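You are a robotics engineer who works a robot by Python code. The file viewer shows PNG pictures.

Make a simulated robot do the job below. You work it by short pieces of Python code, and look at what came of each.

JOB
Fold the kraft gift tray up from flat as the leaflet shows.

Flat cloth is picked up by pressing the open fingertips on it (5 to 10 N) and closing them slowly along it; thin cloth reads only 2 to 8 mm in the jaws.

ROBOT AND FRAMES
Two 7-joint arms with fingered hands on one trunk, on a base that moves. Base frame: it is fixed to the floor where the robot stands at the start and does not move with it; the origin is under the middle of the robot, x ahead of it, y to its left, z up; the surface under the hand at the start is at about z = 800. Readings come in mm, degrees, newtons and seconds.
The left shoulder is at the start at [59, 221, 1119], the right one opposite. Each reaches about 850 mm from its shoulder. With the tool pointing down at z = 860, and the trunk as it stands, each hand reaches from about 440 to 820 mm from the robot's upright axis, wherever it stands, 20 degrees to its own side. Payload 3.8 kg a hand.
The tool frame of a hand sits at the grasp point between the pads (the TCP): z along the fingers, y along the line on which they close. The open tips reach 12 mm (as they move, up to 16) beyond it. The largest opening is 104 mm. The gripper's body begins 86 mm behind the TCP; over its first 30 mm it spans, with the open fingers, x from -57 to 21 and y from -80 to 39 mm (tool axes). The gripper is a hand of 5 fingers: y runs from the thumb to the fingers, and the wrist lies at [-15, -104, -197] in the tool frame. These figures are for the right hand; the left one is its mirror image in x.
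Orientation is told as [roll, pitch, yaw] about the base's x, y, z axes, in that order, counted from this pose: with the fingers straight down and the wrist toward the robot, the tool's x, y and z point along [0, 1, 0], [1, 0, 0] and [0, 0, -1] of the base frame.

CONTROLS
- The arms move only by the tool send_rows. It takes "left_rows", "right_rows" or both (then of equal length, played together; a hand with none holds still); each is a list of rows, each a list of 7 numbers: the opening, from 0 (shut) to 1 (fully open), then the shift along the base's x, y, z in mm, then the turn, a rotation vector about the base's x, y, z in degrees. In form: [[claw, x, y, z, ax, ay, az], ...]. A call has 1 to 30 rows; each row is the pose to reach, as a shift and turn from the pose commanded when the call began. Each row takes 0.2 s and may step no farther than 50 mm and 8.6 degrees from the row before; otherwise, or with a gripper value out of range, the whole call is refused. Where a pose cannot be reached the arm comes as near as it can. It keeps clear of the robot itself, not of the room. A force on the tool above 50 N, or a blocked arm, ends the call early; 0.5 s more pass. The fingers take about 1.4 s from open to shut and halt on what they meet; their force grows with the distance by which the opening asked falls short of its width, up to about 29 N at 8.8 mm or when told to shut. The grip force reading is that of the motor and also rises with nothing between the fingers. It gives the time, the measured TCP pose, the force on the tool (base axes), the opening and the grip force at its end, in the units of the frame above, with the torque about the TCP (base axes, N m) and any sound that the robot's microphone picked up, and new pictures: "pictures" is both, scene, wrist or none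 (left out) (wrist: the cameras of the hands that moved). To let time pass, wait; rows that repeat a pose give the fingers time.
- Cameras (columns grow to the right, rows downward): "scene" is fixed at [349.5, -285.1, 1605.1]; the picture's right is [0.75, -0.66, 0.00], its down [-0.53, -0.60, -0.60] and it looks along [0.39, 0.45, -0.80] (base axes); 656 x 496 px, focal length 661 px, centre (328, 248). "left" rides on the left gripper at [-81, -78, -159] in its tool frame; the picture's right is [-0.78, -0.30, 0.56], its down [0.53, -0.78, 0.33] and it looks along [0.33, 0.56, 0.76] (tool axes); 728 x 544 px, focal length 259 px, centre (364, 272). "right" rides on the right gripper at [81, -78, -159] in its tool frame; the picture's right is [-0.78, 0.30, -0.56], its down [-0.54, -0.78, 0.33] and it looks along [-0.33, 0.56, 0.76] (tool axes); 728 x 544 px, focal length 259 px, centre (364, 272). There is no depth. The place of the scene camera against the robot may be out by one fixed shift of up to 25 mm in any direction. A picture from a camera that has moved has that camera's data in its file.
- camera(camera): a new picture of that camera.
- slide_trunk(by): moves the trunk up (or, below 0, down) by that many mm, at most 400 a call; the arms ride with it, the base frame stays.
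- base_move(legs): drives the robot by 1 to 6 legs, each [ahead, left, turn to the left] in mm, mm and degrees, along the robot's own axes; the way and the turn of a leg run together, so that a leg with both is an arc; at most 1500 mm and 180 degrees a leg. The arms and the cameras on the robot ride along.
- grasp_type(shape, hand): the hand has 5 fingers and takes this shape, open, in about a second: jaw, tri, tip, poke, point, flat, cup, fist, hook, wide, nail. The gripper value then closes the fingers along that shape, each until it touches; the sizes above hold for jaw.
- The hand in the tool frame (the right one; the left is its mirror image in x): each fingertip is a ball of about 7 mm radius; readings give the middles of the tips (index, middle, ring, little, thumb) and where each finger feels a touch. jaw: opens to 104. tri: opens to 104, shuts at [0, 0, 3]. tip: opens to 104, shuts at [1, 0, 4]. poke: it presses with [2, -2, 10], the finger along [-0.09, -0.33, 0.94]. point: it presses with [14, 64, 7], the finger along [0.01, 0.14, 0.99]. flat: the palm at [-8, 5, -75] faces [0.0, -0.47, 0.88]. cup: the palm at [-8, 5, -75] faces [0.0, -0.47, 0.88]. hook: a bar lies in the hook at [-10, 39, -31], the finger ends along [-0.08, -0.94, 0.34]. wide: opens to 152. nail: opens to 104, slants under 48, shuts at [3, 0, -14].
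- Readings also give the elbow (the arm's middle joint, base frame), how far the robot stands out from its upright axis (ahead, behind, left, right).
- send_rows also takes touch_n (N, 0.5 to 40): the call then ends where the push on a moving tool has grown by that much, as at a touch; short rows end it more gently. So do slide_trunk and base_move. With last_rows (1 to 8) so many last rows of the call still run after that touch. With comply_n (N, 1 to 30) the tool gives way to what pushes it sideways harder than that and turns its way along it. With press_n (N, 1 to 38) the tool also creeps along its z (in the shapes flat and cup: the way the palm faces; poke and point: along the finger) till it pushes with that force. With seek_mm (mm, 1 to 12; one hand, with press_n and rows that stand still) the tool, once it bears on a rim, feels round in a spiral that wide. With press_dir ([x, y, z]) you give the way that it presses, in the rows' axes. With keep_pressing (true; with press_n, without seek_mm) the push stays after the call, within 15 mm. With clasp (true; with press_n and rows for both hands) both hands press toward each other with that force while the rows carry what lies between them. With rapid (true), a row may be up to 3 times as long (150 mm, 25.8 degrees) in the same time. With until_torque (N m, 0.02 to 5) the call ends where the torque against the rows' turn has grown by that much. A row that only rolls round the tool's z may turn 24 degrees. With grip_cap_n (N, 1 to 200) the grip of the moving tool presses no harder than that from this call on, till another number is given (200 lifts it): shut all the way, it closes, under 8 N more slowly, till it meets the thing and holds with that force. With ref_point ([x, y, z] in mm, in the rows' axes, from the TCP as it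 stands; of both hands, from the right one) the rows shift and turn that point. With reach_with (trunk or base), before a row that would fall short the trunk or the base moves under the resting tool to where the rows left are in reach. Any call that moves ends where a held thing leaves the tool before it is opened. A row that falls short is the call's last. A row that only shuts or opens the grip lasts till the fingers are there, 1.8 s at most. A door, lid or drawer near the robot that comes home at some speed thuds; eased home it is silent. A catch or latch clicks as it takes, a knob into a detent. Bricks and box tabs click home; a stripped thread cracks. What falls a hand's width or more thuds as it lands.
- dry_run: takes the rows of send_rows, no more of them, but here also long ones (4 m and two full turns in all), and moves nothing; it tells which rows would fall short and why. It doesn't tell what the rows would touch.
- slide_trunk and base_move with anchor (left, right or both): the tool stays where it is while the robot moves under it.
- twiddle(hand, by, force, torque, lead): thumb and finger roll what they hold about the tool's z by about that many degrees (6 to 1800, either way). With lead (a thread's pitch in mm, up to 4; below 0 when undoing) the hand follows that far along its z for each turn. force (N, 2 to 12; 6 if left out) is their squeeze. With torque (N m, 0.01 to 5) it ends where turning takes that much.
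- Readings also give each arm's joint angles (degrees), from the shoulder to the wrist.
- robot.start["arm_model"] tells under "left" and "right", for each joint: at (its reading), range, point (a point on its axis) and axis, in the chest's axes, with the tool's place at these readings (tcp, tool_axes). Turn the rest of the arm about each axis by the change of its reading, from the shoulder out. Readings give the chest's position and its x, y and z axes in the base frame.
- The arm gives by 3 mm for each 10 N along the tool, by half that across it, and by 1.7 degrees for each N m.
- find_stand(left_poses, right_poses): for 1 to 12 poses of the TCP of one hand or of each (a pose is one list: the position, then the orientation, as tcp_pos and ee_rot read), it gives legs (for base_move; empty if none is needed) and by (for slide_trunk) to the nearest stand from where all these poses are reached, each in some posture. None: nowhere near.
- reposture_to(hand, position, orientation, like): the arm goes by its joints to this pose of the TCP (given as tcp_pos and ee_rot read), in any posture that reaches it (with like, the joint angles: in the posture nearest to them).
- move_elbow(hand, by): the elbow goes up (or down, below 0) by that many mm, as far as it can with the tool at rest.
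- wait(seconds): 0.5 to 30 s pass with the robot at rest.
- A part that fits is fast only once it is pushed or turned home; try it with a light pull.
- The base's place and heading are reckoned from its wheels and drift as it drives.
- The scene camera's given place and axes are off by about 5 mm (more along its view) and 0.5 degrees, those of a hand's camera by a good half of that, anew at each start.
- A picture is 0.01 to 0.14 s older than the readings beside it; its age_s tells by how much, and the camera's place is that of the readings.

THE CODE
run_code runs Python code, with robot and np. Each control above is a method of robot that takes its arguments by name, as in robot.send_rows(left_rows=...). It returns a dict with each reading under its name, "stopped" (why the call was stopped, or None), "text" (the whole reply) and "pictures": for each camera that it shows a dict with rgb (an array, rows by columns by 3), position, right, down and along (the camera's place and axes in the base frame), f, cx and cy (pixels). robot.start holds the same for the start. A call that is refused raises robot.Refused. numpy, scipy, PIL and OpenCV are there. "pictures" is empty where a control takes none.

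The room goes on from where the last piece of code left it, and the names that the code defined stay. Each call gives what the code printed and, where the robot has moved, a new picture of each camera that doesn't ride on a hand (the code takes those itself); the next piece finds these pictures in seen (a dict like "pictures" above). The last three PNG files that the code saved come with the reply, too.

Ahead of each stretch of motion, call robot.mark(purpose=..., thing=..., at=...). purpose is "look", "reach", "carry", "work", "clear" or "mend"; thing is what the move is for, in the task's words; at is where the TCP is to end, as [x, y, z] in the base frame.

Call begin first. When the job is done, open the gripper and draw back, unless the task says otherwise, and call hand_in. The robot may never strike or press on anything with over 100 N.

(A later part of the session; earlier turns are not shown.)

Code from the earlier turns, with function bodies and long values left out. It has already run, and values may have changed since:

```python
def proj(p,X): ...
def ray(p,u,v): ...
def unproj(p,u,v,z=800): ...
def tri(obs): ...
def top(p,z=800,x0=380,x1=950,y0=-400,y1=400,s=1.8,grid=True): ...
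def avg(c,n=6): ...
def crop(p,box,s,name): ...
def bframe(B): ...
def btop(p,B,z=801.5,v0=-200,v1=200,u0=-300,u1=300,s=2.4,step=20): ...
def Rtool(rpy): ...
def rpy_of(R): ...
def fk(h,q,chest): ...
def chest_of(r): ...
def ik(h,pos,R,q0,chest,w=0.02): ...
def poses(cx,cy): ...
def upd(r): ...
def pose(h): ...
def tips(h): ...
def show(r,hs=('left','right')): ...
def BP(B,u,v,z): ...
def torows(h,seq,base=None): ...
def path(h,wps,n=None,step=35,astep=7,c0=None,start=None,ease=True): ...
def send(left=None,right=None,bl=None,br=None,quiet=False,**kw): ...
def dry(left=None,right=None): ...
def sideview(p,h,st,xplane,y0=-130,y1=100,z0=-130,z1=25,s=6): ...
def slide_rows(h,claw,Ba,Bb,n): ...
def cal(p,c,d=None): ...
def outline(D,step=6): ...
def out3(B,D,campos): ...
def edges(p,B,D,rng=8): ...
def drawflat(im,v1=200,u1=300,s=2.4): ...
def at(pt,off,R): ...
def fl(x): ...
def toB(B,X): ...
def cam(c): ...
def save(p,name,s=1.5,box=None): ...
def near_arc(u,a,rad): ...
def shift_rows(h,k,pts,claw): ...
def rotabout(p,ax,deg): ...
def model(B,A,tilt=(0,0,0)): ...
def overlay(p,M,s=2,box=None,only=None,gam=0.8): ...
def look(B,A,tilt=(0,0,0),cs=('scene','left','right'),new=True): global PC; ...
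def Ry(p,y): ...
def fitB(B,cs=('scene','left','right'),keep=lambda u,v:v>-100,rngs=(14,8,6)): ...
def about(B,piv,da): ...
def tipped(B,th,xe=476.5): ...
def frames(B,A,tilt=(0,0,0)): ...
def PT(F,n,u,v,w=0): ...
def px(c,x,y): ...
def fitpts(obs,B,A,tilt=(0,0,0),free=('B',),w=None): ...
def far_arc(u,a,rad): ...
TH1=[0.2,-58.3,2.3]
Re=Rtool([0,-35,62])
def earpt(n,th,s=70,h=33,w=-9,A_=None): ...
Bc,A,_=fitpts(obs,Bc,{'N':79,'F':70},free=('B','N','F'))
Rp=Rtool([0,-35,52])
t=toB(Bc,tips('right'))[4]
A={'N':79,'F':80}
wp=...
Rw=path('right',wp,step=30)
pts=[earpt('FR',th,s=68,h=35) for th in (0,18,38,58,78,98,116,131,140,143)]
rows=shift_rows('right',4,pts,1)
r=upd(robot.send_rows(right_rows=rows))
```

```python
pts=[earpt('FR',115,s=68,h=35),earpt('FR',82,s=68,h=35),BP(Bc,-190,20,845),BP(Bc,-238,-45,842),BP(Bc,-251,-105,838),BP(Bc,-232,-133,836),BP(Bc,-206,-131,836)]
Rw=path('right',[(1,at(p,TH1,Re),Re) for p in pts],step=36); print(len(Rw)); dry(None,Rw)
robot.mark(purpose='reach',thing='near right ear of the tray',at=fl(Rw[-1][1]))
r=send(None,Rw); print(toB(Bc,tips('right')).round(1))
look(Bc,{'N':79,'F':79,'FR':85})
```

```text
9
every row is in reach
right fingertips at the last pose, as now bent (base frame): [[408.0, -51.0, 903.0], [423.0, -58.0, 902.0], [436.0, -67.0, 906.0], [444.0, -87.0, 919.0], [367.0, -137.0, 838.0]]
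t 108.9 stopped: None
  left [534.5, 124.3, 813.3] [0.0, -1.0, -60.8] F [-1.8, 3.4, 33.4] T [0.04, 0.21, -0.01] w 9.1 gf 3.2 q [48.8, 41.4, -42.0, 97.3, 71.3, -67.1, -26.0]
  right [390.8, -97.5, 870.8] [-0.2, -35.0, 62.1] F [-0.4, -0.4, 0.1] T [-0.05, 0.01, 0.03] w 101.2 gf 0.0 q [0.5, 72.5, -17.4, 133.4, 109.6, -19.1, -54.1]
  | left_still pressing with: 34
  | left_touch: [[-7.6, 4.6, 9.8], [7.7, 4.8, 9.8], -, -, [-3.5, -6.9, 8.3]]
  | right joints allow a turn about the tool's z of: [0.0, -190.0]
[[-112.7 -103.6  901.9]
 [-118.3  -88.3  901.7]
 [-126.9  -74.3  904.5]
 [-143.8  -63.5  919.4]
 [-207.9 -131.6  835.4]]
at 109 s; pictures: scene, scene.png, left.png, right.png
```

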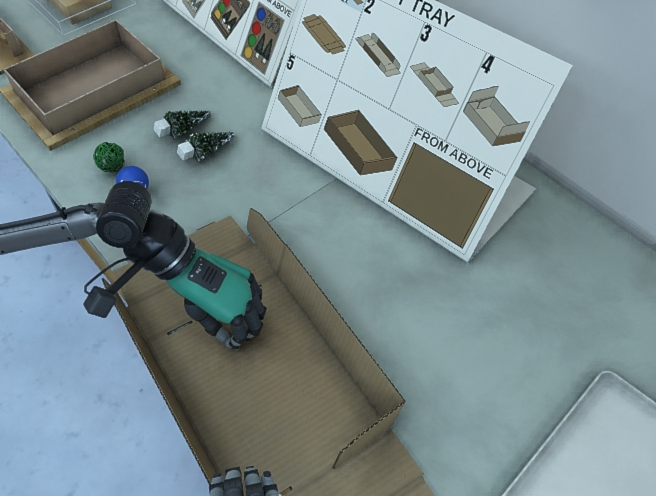

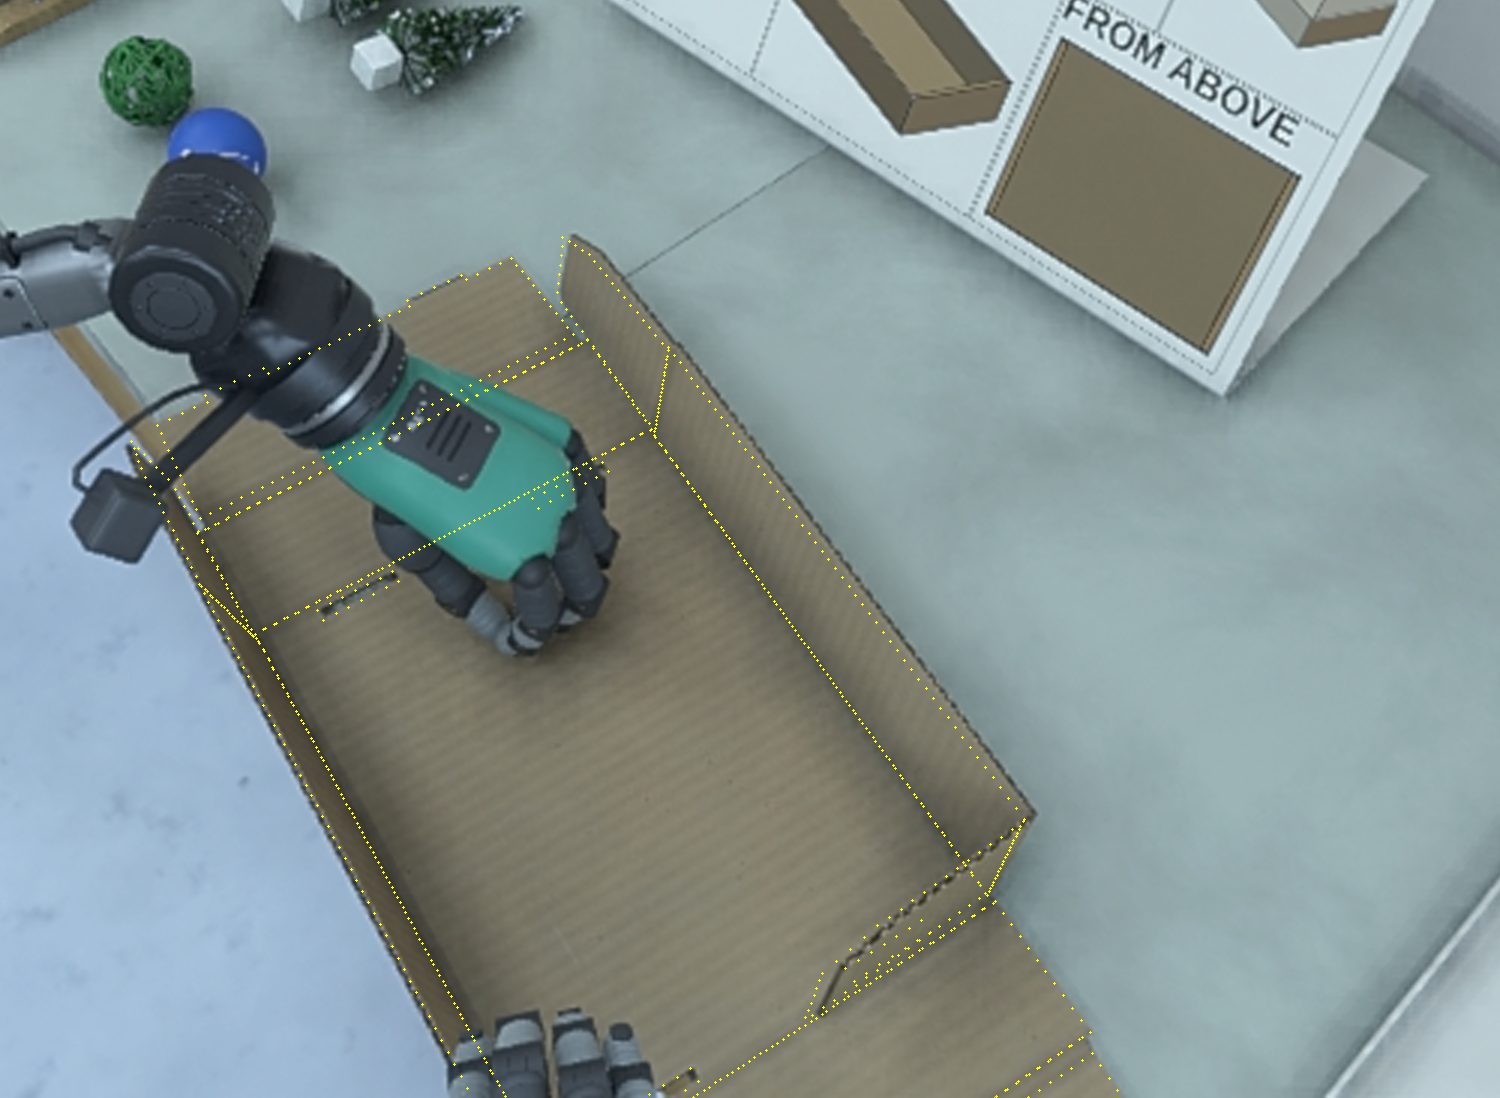

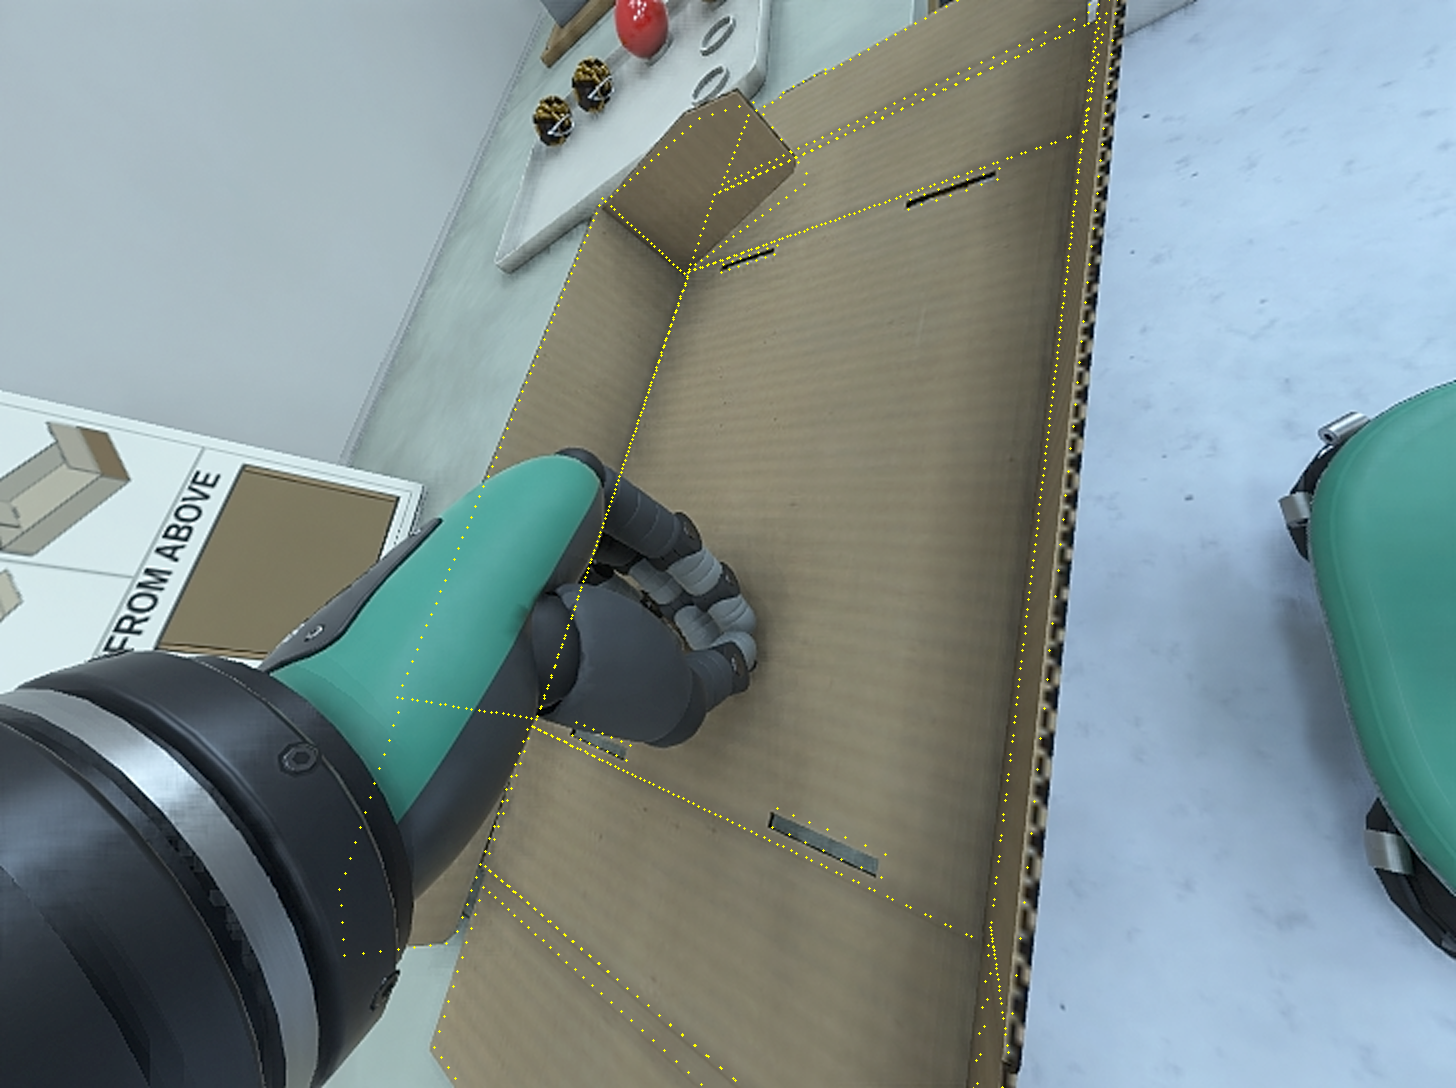

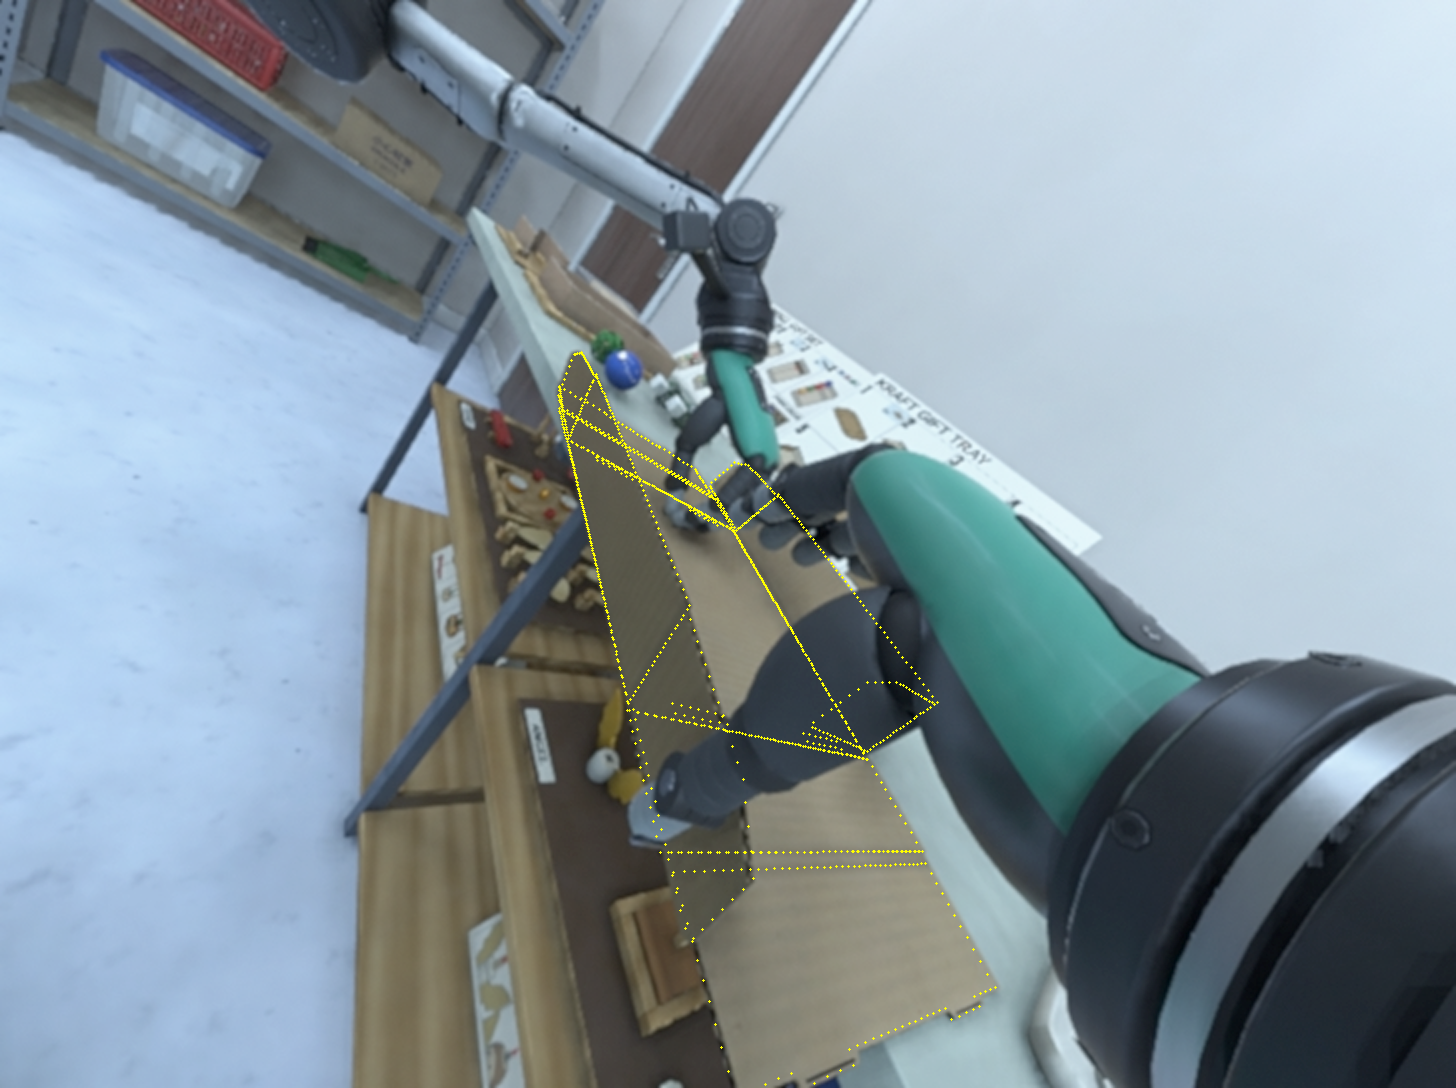

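```python
A={'N':79,'F':76,'FR':80}
pts=[earpt('NR',th,s=68,h=35) for th in (0,18,38,58,78,98,116,131,141,145)]
rows=shift_rows('right',4,pts,1); print(robot.dry_run(right_rows=rows)['text'])
robot.mark(purpose='work',thing='near right ear of the tray',at=fl(pose('right')[0]+rows[-1][1:4]))
r=upd(robot.send_rows(right_rows=rows)); show(r); print(toB(Bc,tips('right')).round(1))
r=upd(robot.wait(seconds=2.5))
look(Bc,dict(A,NR=145))
```

```text
every row is in reach
right fingertips at the last pose, as now bent (base frame): [[495.0, 61.0, 913.0], [510.0, 53.0, 912.0], [523.0, 44.0, 915.0], [531.0, 25.0, 929.0], [454.0, -28.0, 846.0]]
t 111.4 stopped: None
  left [534.6, 124.2, 813.3] [0.0, -1.1, -60.9] F [-2.2, 2.9, 33.2] T [-0.03, 0.24, 0.02] w 9.1 gf 3.0 q [48.9, 41.5, -41.9, 97.5, 71.3, -67.2, -25.9]
  right [476.6, 14.0, 882.0] [-0.3, -34.8, 62.2] F [-0.2, -1.0, -0.6] T [-0.01, -0.01, 0.04] w 94.9 gf 0.1 q [36.2, 43.3, -43.1, 117.9, 69.6, -32.8, -19.6]
  | left_still pressing with: 34
  | left_touch: [[-7.9, 5.1, 9.3], [8.0, 4.3, 9.7], -, -, [-3.7, -7.0, 9.1]]
  | right_touch: [-, -, -, -, [6.5, -57.6, 4.4]]
  | right joints allow a turn about the tool's z of: [100.0, -190.0]
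[[ 10.6 -35.6 913. ]
 [  4.9 -20.3 912.7]
 [ -3.6  -6.2 915.6]
 [-20.4   4.5 930.6]
 [-85.  -63.5 846.8]]
at 118 s; pictures: scene, scene.png, left.png, right.png
```

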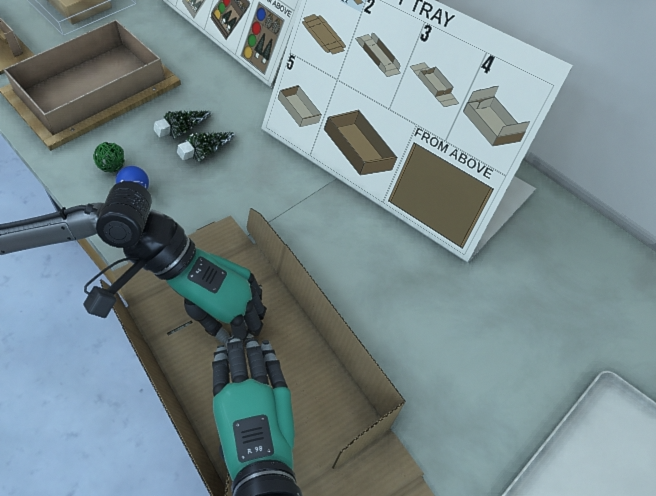

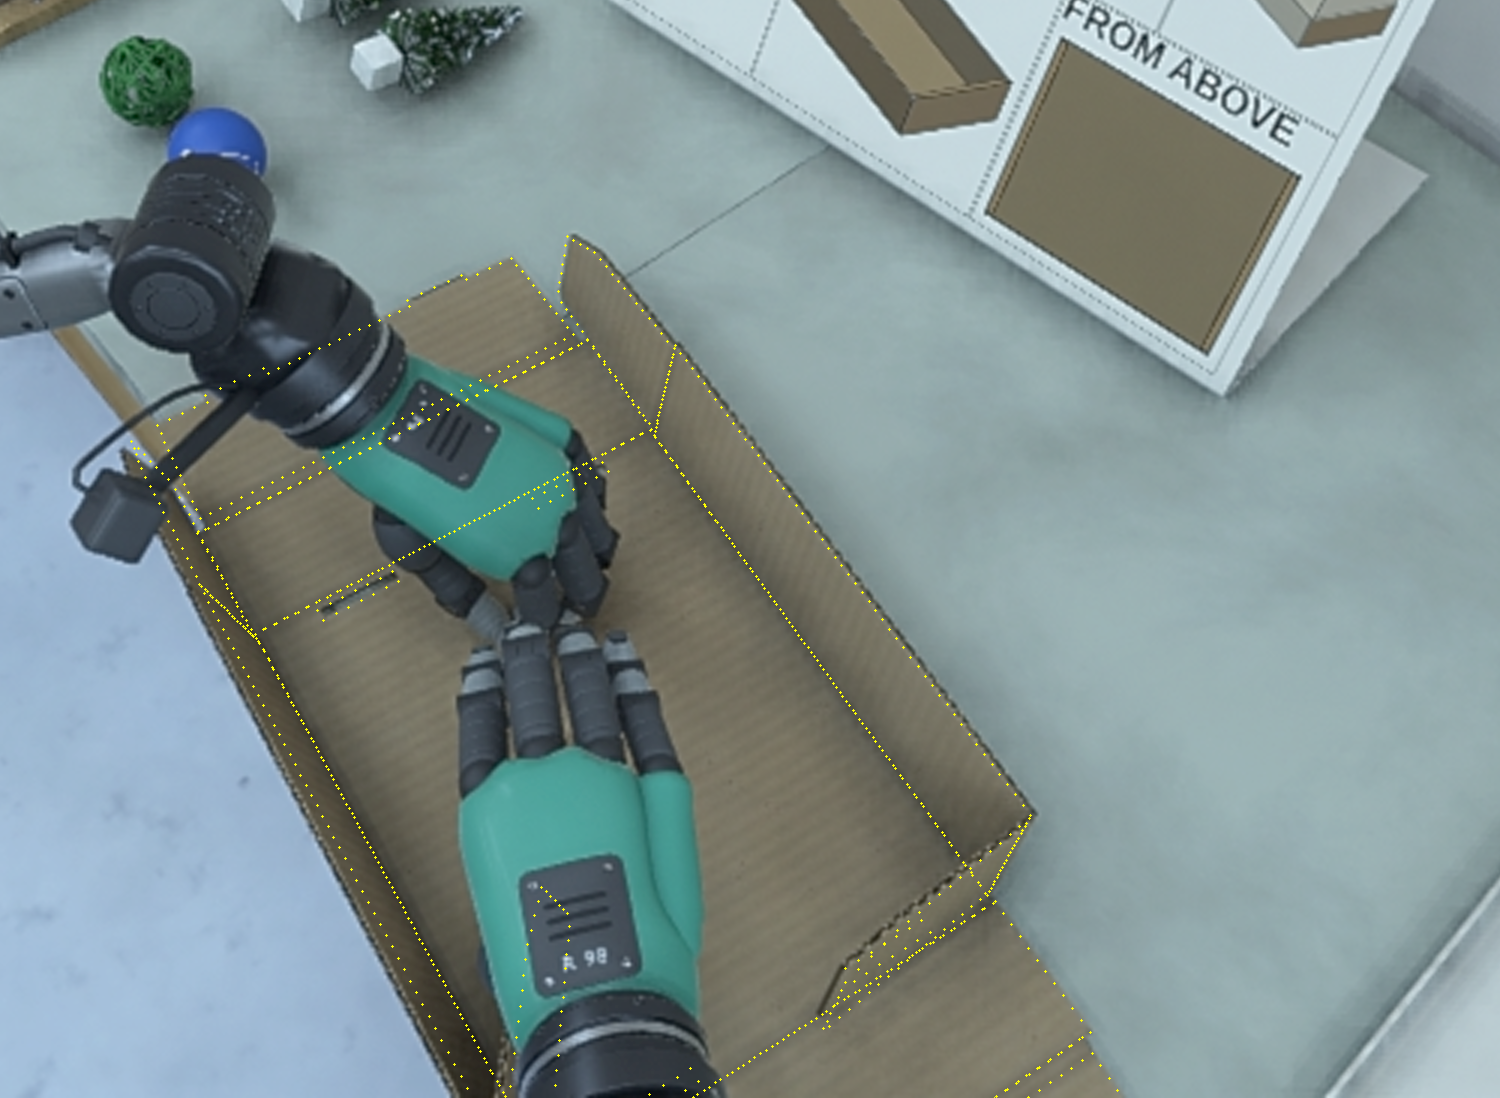

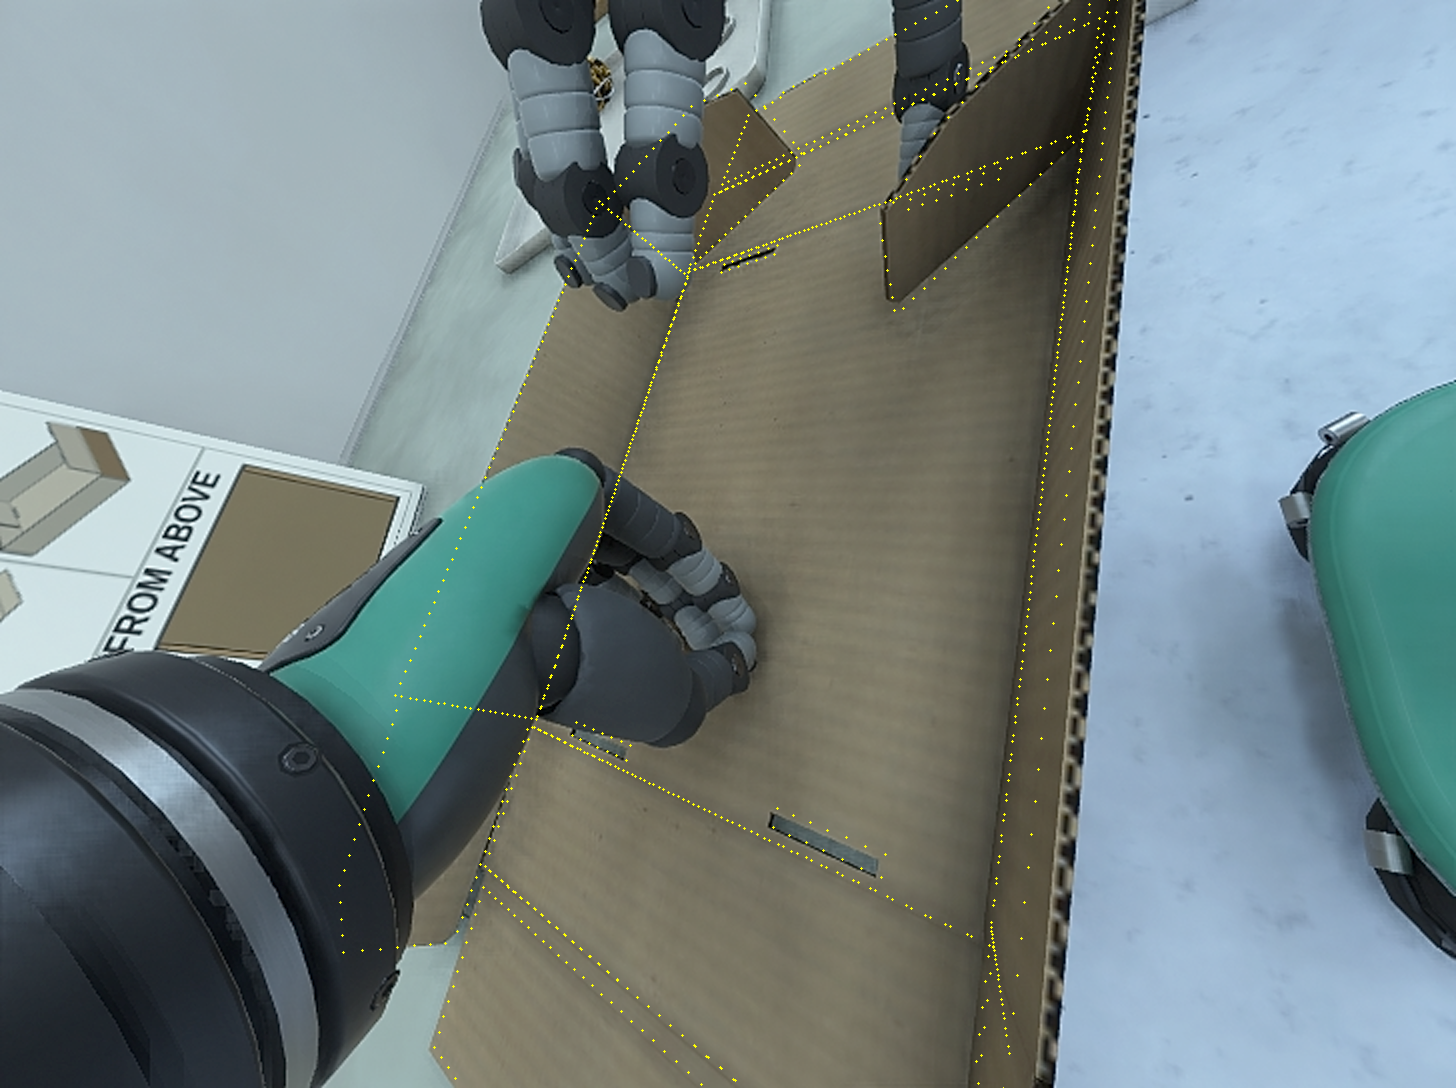

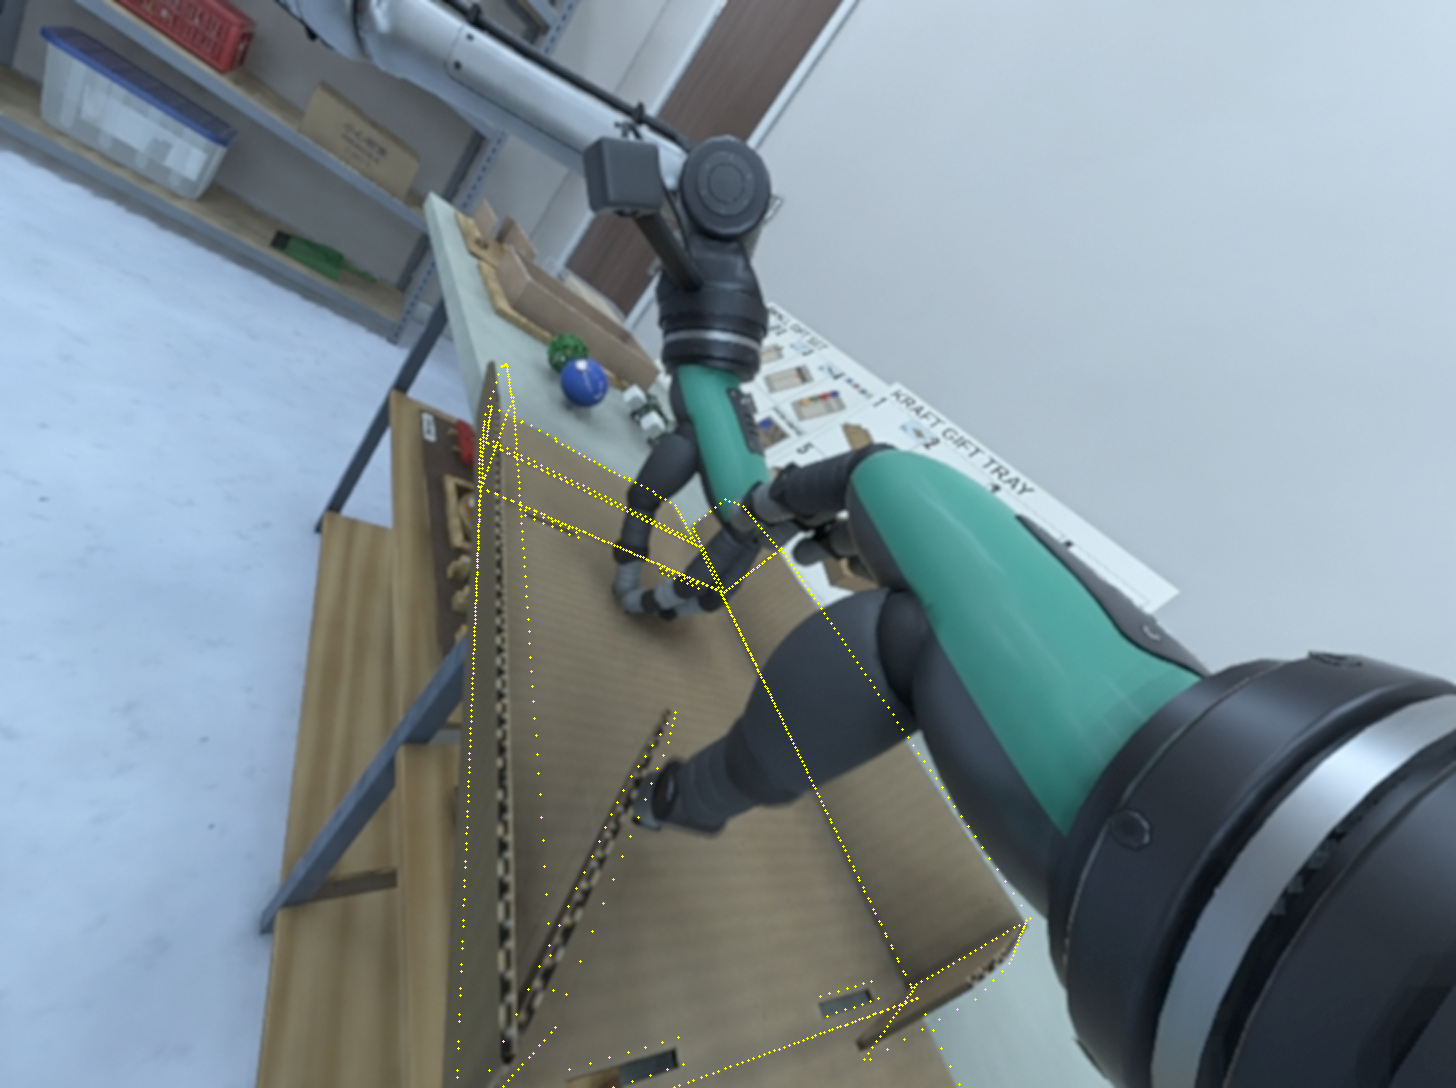

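```python
TH1L=[0,-58.8,1.3]; ReL=Rtool([0,-33,-52])
Rh=Ry(0,Bc[2]+60); ph=BP(Bc,-55,6,820)
wr=[(1,at(earpt('NR',112,s=68,h=36),TH1,Re),Re),(0.95,at(earpt('NR',82,s=68,h=42),TH1,Ry(-33,61)),Ry(-33,61)),(0.7,at(BP(Bc,-152,-28,890),[0,-44,2],Ry(-24,58)),Ry(-24,58)),(0.3,BP(Bc,-75,2,895),Ry(-6,53)),(0.22,ph+[0,0,25],Rh),(0.22,ph,Rh)]
Rw=path('right',wr,c0=1,step=30); n=len(Rw); print(n)
pl,Rl=pose('left'); base=(pl-[0,0,16],Rl)
wl=[(0.15,pl+[0,3,25],Rl),(0.5,pl+[25,30,80],Ry(-10,-58)),(1,at(BP(Bc,200,138,892),TH1L,ReL),ReL)]
L=path('left',wl,n=n,c0=0.08,start=base)
lr=torows('left',L,base); rr=torows('right',Rw)
print(robot.dry_run(left_rows=lr,right_rows=rr)['text'])
for (c,p,R),(c2,p2,R2) in zip(Rw,L):
    w=7+c*52; w2=7+c2*52
    print(toB(Bc,p+R@[0,-w,2]).round(),toB(Bc,p+R@[0,w,4]).round(),'|',toB(Bc,p2+R2@[0,-w2,2]).round(),toB(Bc,p2+R2@[0,w2,4]).round())
```

```text
10
every row is in reach
left fingertips at the last pose, as now bent (base frame): [[724.0, 179.0, 923.0], [737.0, 187.0, 924.0], [752.0, 195.0, 927.0], [761.0, 209.0, 939.0], [721.0, 190.0, 919.0]]
right fingertips at the last pose, as now bent (base frame): [[559.0, 41.0, 817.0], [572.0, 30.0, 816.0], [585.0, 20.0, 820.0], [595.0, 8.0, 839.0], [490.0, -55.0, 818.0]]
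[-100.  -51.  848.] [ -7. -18. 914.] | [ 89. -14. 814.] [ 68.   1. 813.]
[-121.  -43.  850.] [-29. -10. 916.] | [ 93. -16. 837.] [ 69.   3. 836.]
[-150.  -44.  856.] [-60. -11. 917.] | [111. -16. 864.] [ 75.  14. 867.]
[-154.  -33.  883.] [-75.  -0. 924.] | [134.  -8. 885.] [ 86.  34. 894.]
[-141.  -21.  894.] [-76.   9. 917.] | [150.   8. 892.] [ 94.  57. 909.]
[-113.  -13.  894.] [-63.  12. 904.] | [164.  30. 896.] [104.  86. 923.]
[-90.  -8. 887.] [-52.  14. 889.] | [177.  57. 898.] [113. 119. 934.]
[-75.  -4. 861.] [-41.  15. 860.] | [188.  87. 897.] [121. 154. 943.]
[-71.  -3. 836.] [-39.  15. 834.] | [195. 115. 894.] [127. 185. 950.]
[-71.  -3. 818.] [-39.  15. 816.] | [200. 138. 891.] [131. 211. 954.]
at 120 s; pictures: scene
```

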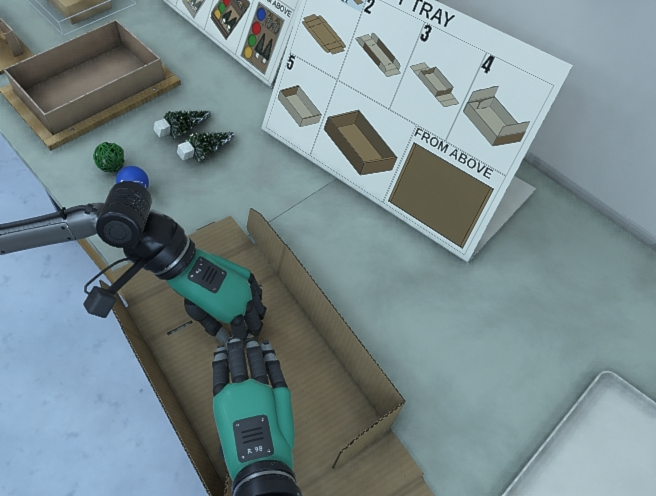

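```python
L=path('left',wl,n=n-2,c0=0.08,start=base)
lr=[[0.08,0,0,0,0,0,0]]*2+torows('left',L,base)
robot.mark(purpose='reach',thing='tray floor (hold down), far left ear',at=fl(ph))
r=upd(robot.send_rows(left_rows=lr,right_rows=rr)); show(r)
robot.mark(purpose='work',thing='tray floor (hold down)',at=fl(ph-[0,0,5]))
r=upd(robot.send_rows(right_rows=[[.22,0,0,z,0,0,0] for z in(-4,-7,-8)],press_n=22,keep_pressing=True)); show(r)
print(toB(Bc,tips('left')).round(1));print(toB(Bc,tips('right')).round(1))
A={'N':78,'F':75,'FR':80,'NR':82}
look(Bc,A)
```

```text
t 124.0 stopped: None
  left [724.2, 188.0, 921.5] [0.0, -32.2, -52.1] F [-1.0, -0.4, -0.8] T [0.03, 0.0, -0.02] w 99.3 gf 0.0 q [64.0, 26.7, -23.9, 53.7, 92.5, -59.5, -61.3]
  right [527.6, -8.0, 820.8] [0.2, -0.1, 51.1] F [-0.1, -0.4, 1.2] T [0.03, 0.0, -0.01] w 23.3 gf 0.1 q [58.8, 31.3, -57.4, 100.1, 54.7, -65.4, 4.2]
  | left joints allow a turn about the tool's z of: [20.0, -160.0]
  | right joints allow a turn about the tool's z of: [90.0, -120.0]
t 125.2 stopped: None
  left [722.7, 187.5, 921.5] [0.0, -32.2, -52.1] F [0.2, 0.1, 0.0] T [0.02, 0.02, 0.02] w 99.3 gf 0.0 q [63.9, 26.6, -23.9, 53.6, 92.5, -59.5, -61.4]
  right [527.1, -8.7, 814.2] [0.1, -0.1, 51.0] F [-1.6, -2.1, 25.6] T [-0.35, 0.39, 0.0] w 24.4 gf 6.4 q [58.4, 30.9, -57.6, 99.0, 54.3, -64.6, 3.7]
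  | right_still pressing with: 22
  | right_touch: [[10.3, 18.4, 11.6], -, -, -, [3.2, -22.7, 12.6]]
  | right joints allow a turn about the tool's z of: [100.0, -120.0]
[[128.5 204.2 950.4]
 [141.  214.8 949.4]
 [154.9 226.9 953. ]
 [173.6 226.9 967.4]
 [202.5 134.2 887.3]]
[[-36.6   9.7 810.8]
 [-43.1  25.2 810.5]
 [-51.5  39.1 813.1]
 [-57.7  53.  825.5]
 [-71.8  -4.2 811.1]]
at 125 s; pictures: scene, scene.png, left.png, right.png
```

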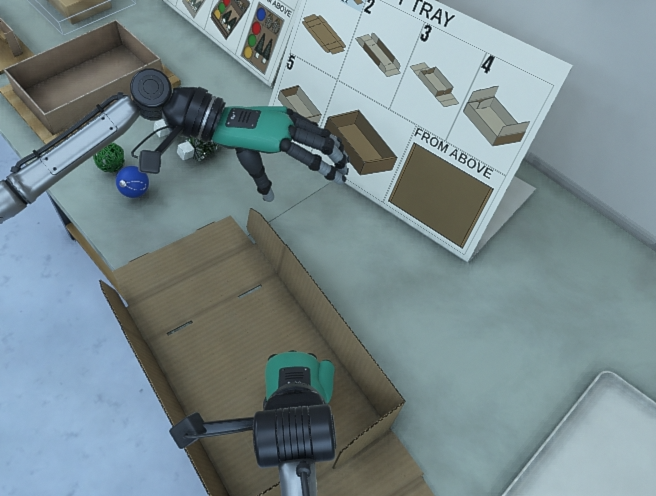

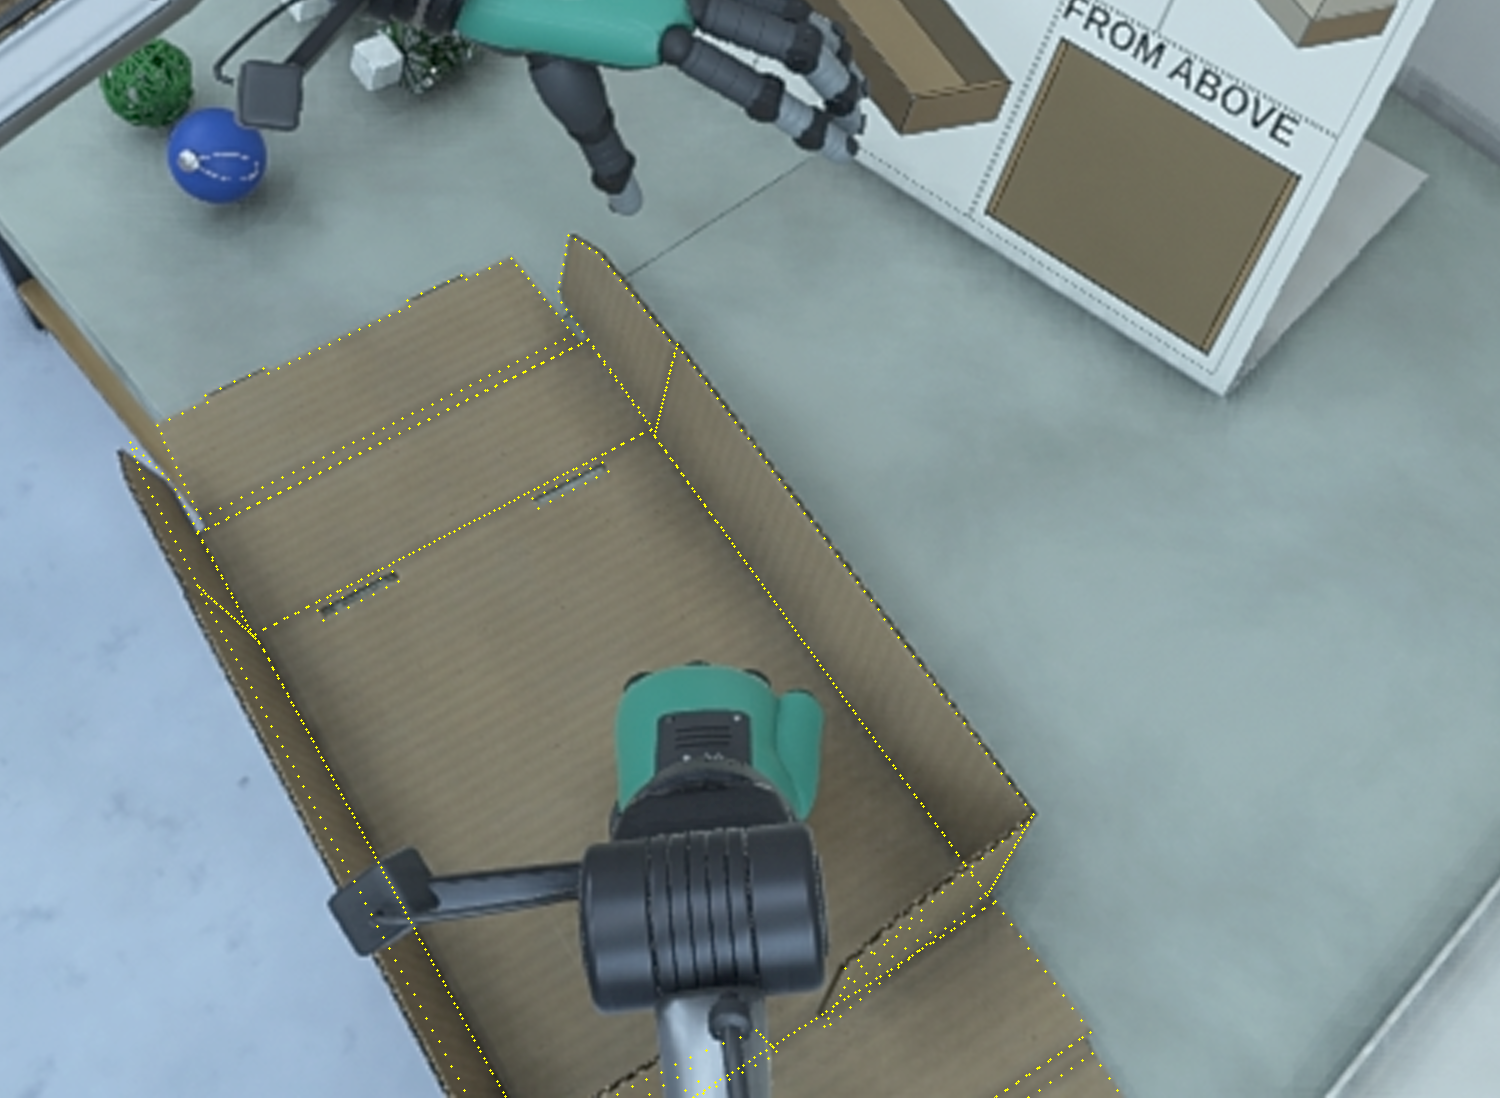

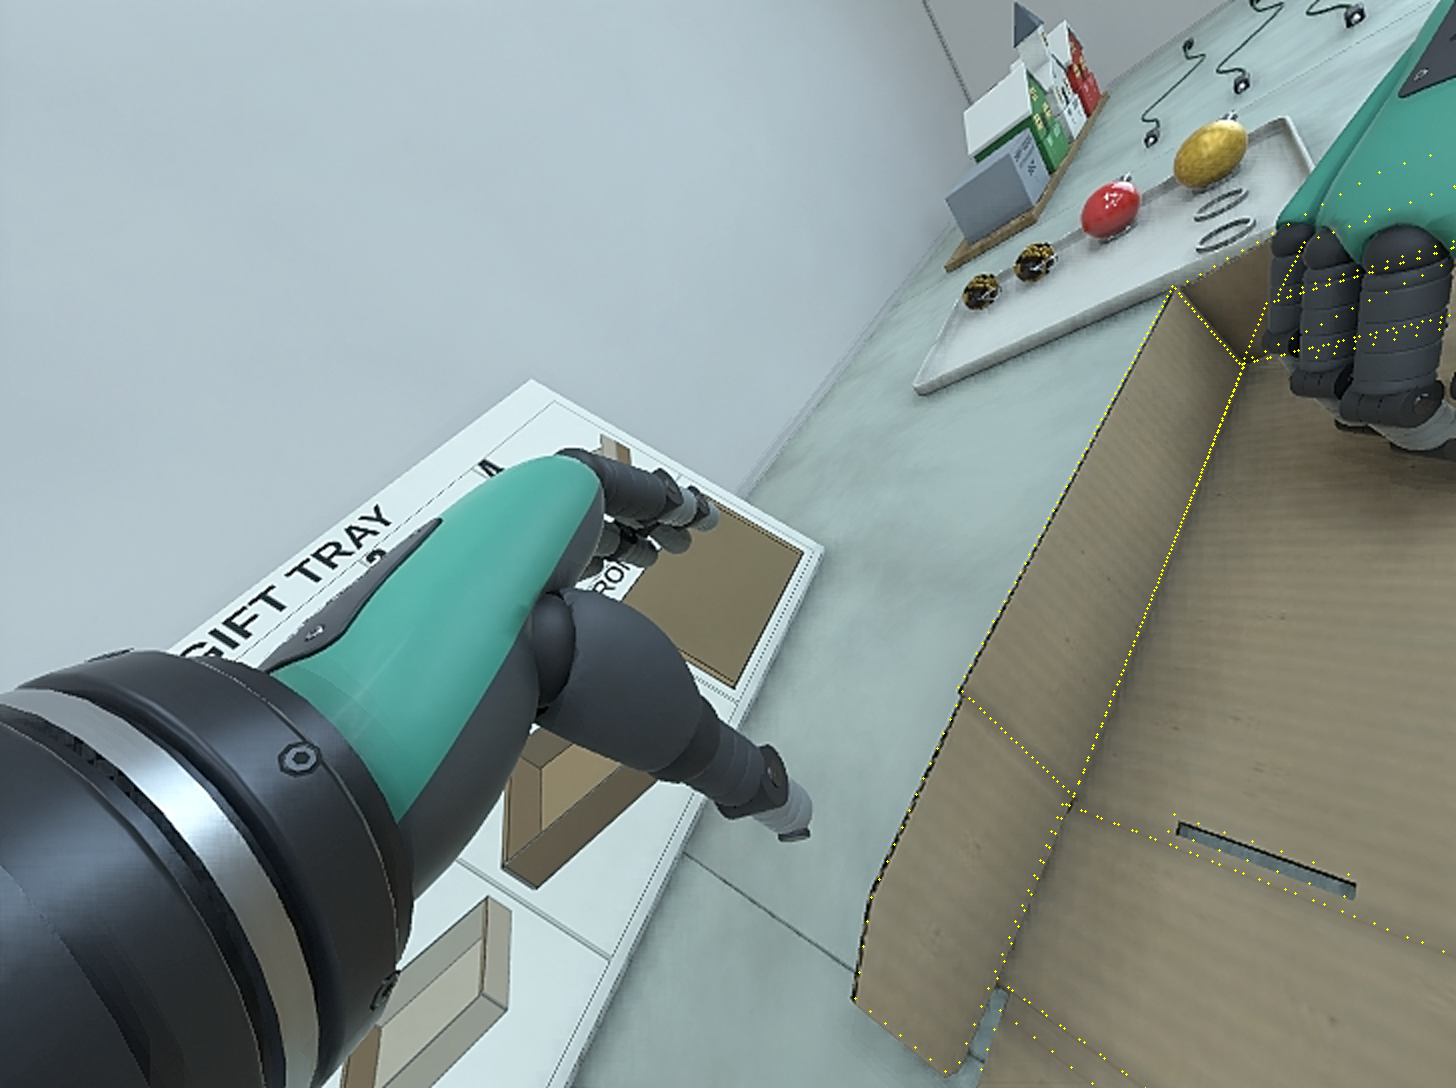

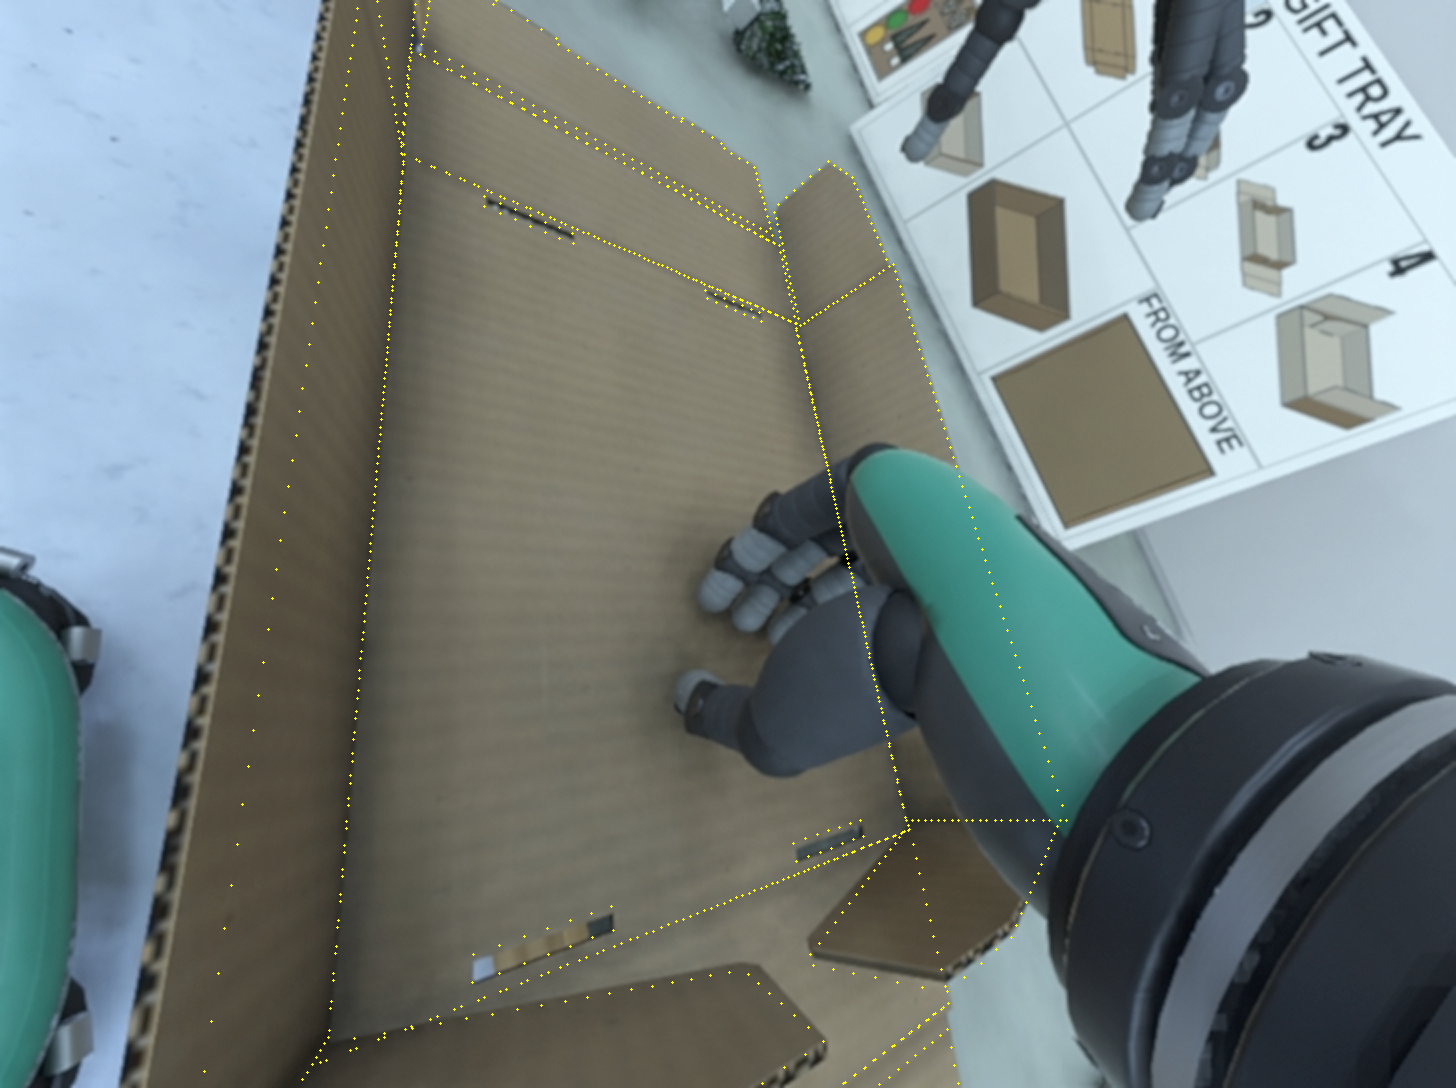

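```python
A={'N':72,'F':75,'FR':82,'NR':84}
pts=[BP(Bc,208,141,862),BP(Bc,210,138,834)]+[earpt('FL',th,s=75,h=26) for th in (2,20,40,60,80,100,117,131,140,143)]
rows=shift_rows('left',4,pts,1); print(robot.dry_run(left_rows=rows)['text'])
robot.mark(purpose='work',thing='far left ear of the tray',at=fl(pose('left')[0]+rows[-1][1:4]))
r=upd(robot.send_rows(left_rows=rows)); show(r); print(toB(Bc,tips('left')).round(1))
r=upd(robot.wait(seconds=3))
look(Bc,dict(A,FL=145),cs=('scene','right'))
```

```text
every row is in reach
left fingertips at the last pose, as now bent (base frame): [[657.0, 33.0, 903.0], [670.0, 44.0, 902.0], [683.0, 56.0, 906.0], [687.0, 75.0, 920.0], [599.0, 117.0, 841.0]]
t 129.0 stopped: None
  left [629.7, 78.3, 875.8] [0.1, -32.2, -52.1] F [0.1, -0.3, 0.5] T [0.01, 0.0, 0.01] w 97.9 gf 0.0 q [43.6, 30.9, -29.4, 88.3, 79.4, -44.7, -38.9]
  right [526.9, -9.4, 813.8] [0.1, -0.1, 51.2] F [-4.1, -3.6, 20.6] T [-0.26, 0.34, -0.02] w 23.7 gf 3.5 q [58.3, 31.0, -57.6, 99.3, 54.3, -64.8, 3.8]
  | left_touch: [-, -, -, -, [0.6, -54.2, 6.2]]
  | right_still pressing with: 22
  | right_touch: [[10.0, 15.7, 11.0], -, -, -, [2.2, -21.7, 11.1]]
  | left joints allow a turn about the tool's z of: [140.0, -170.0]
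[[  6.5 128.7 904.7]
 [ 19.1 139.3 903.7]
 [ 33.  151.3 907.3]
 [ 51.7 151.3 921.8]
 [ 81.4  59.3 843.3]]
at 132 s; pictures: scene, scene.png, right.png
```

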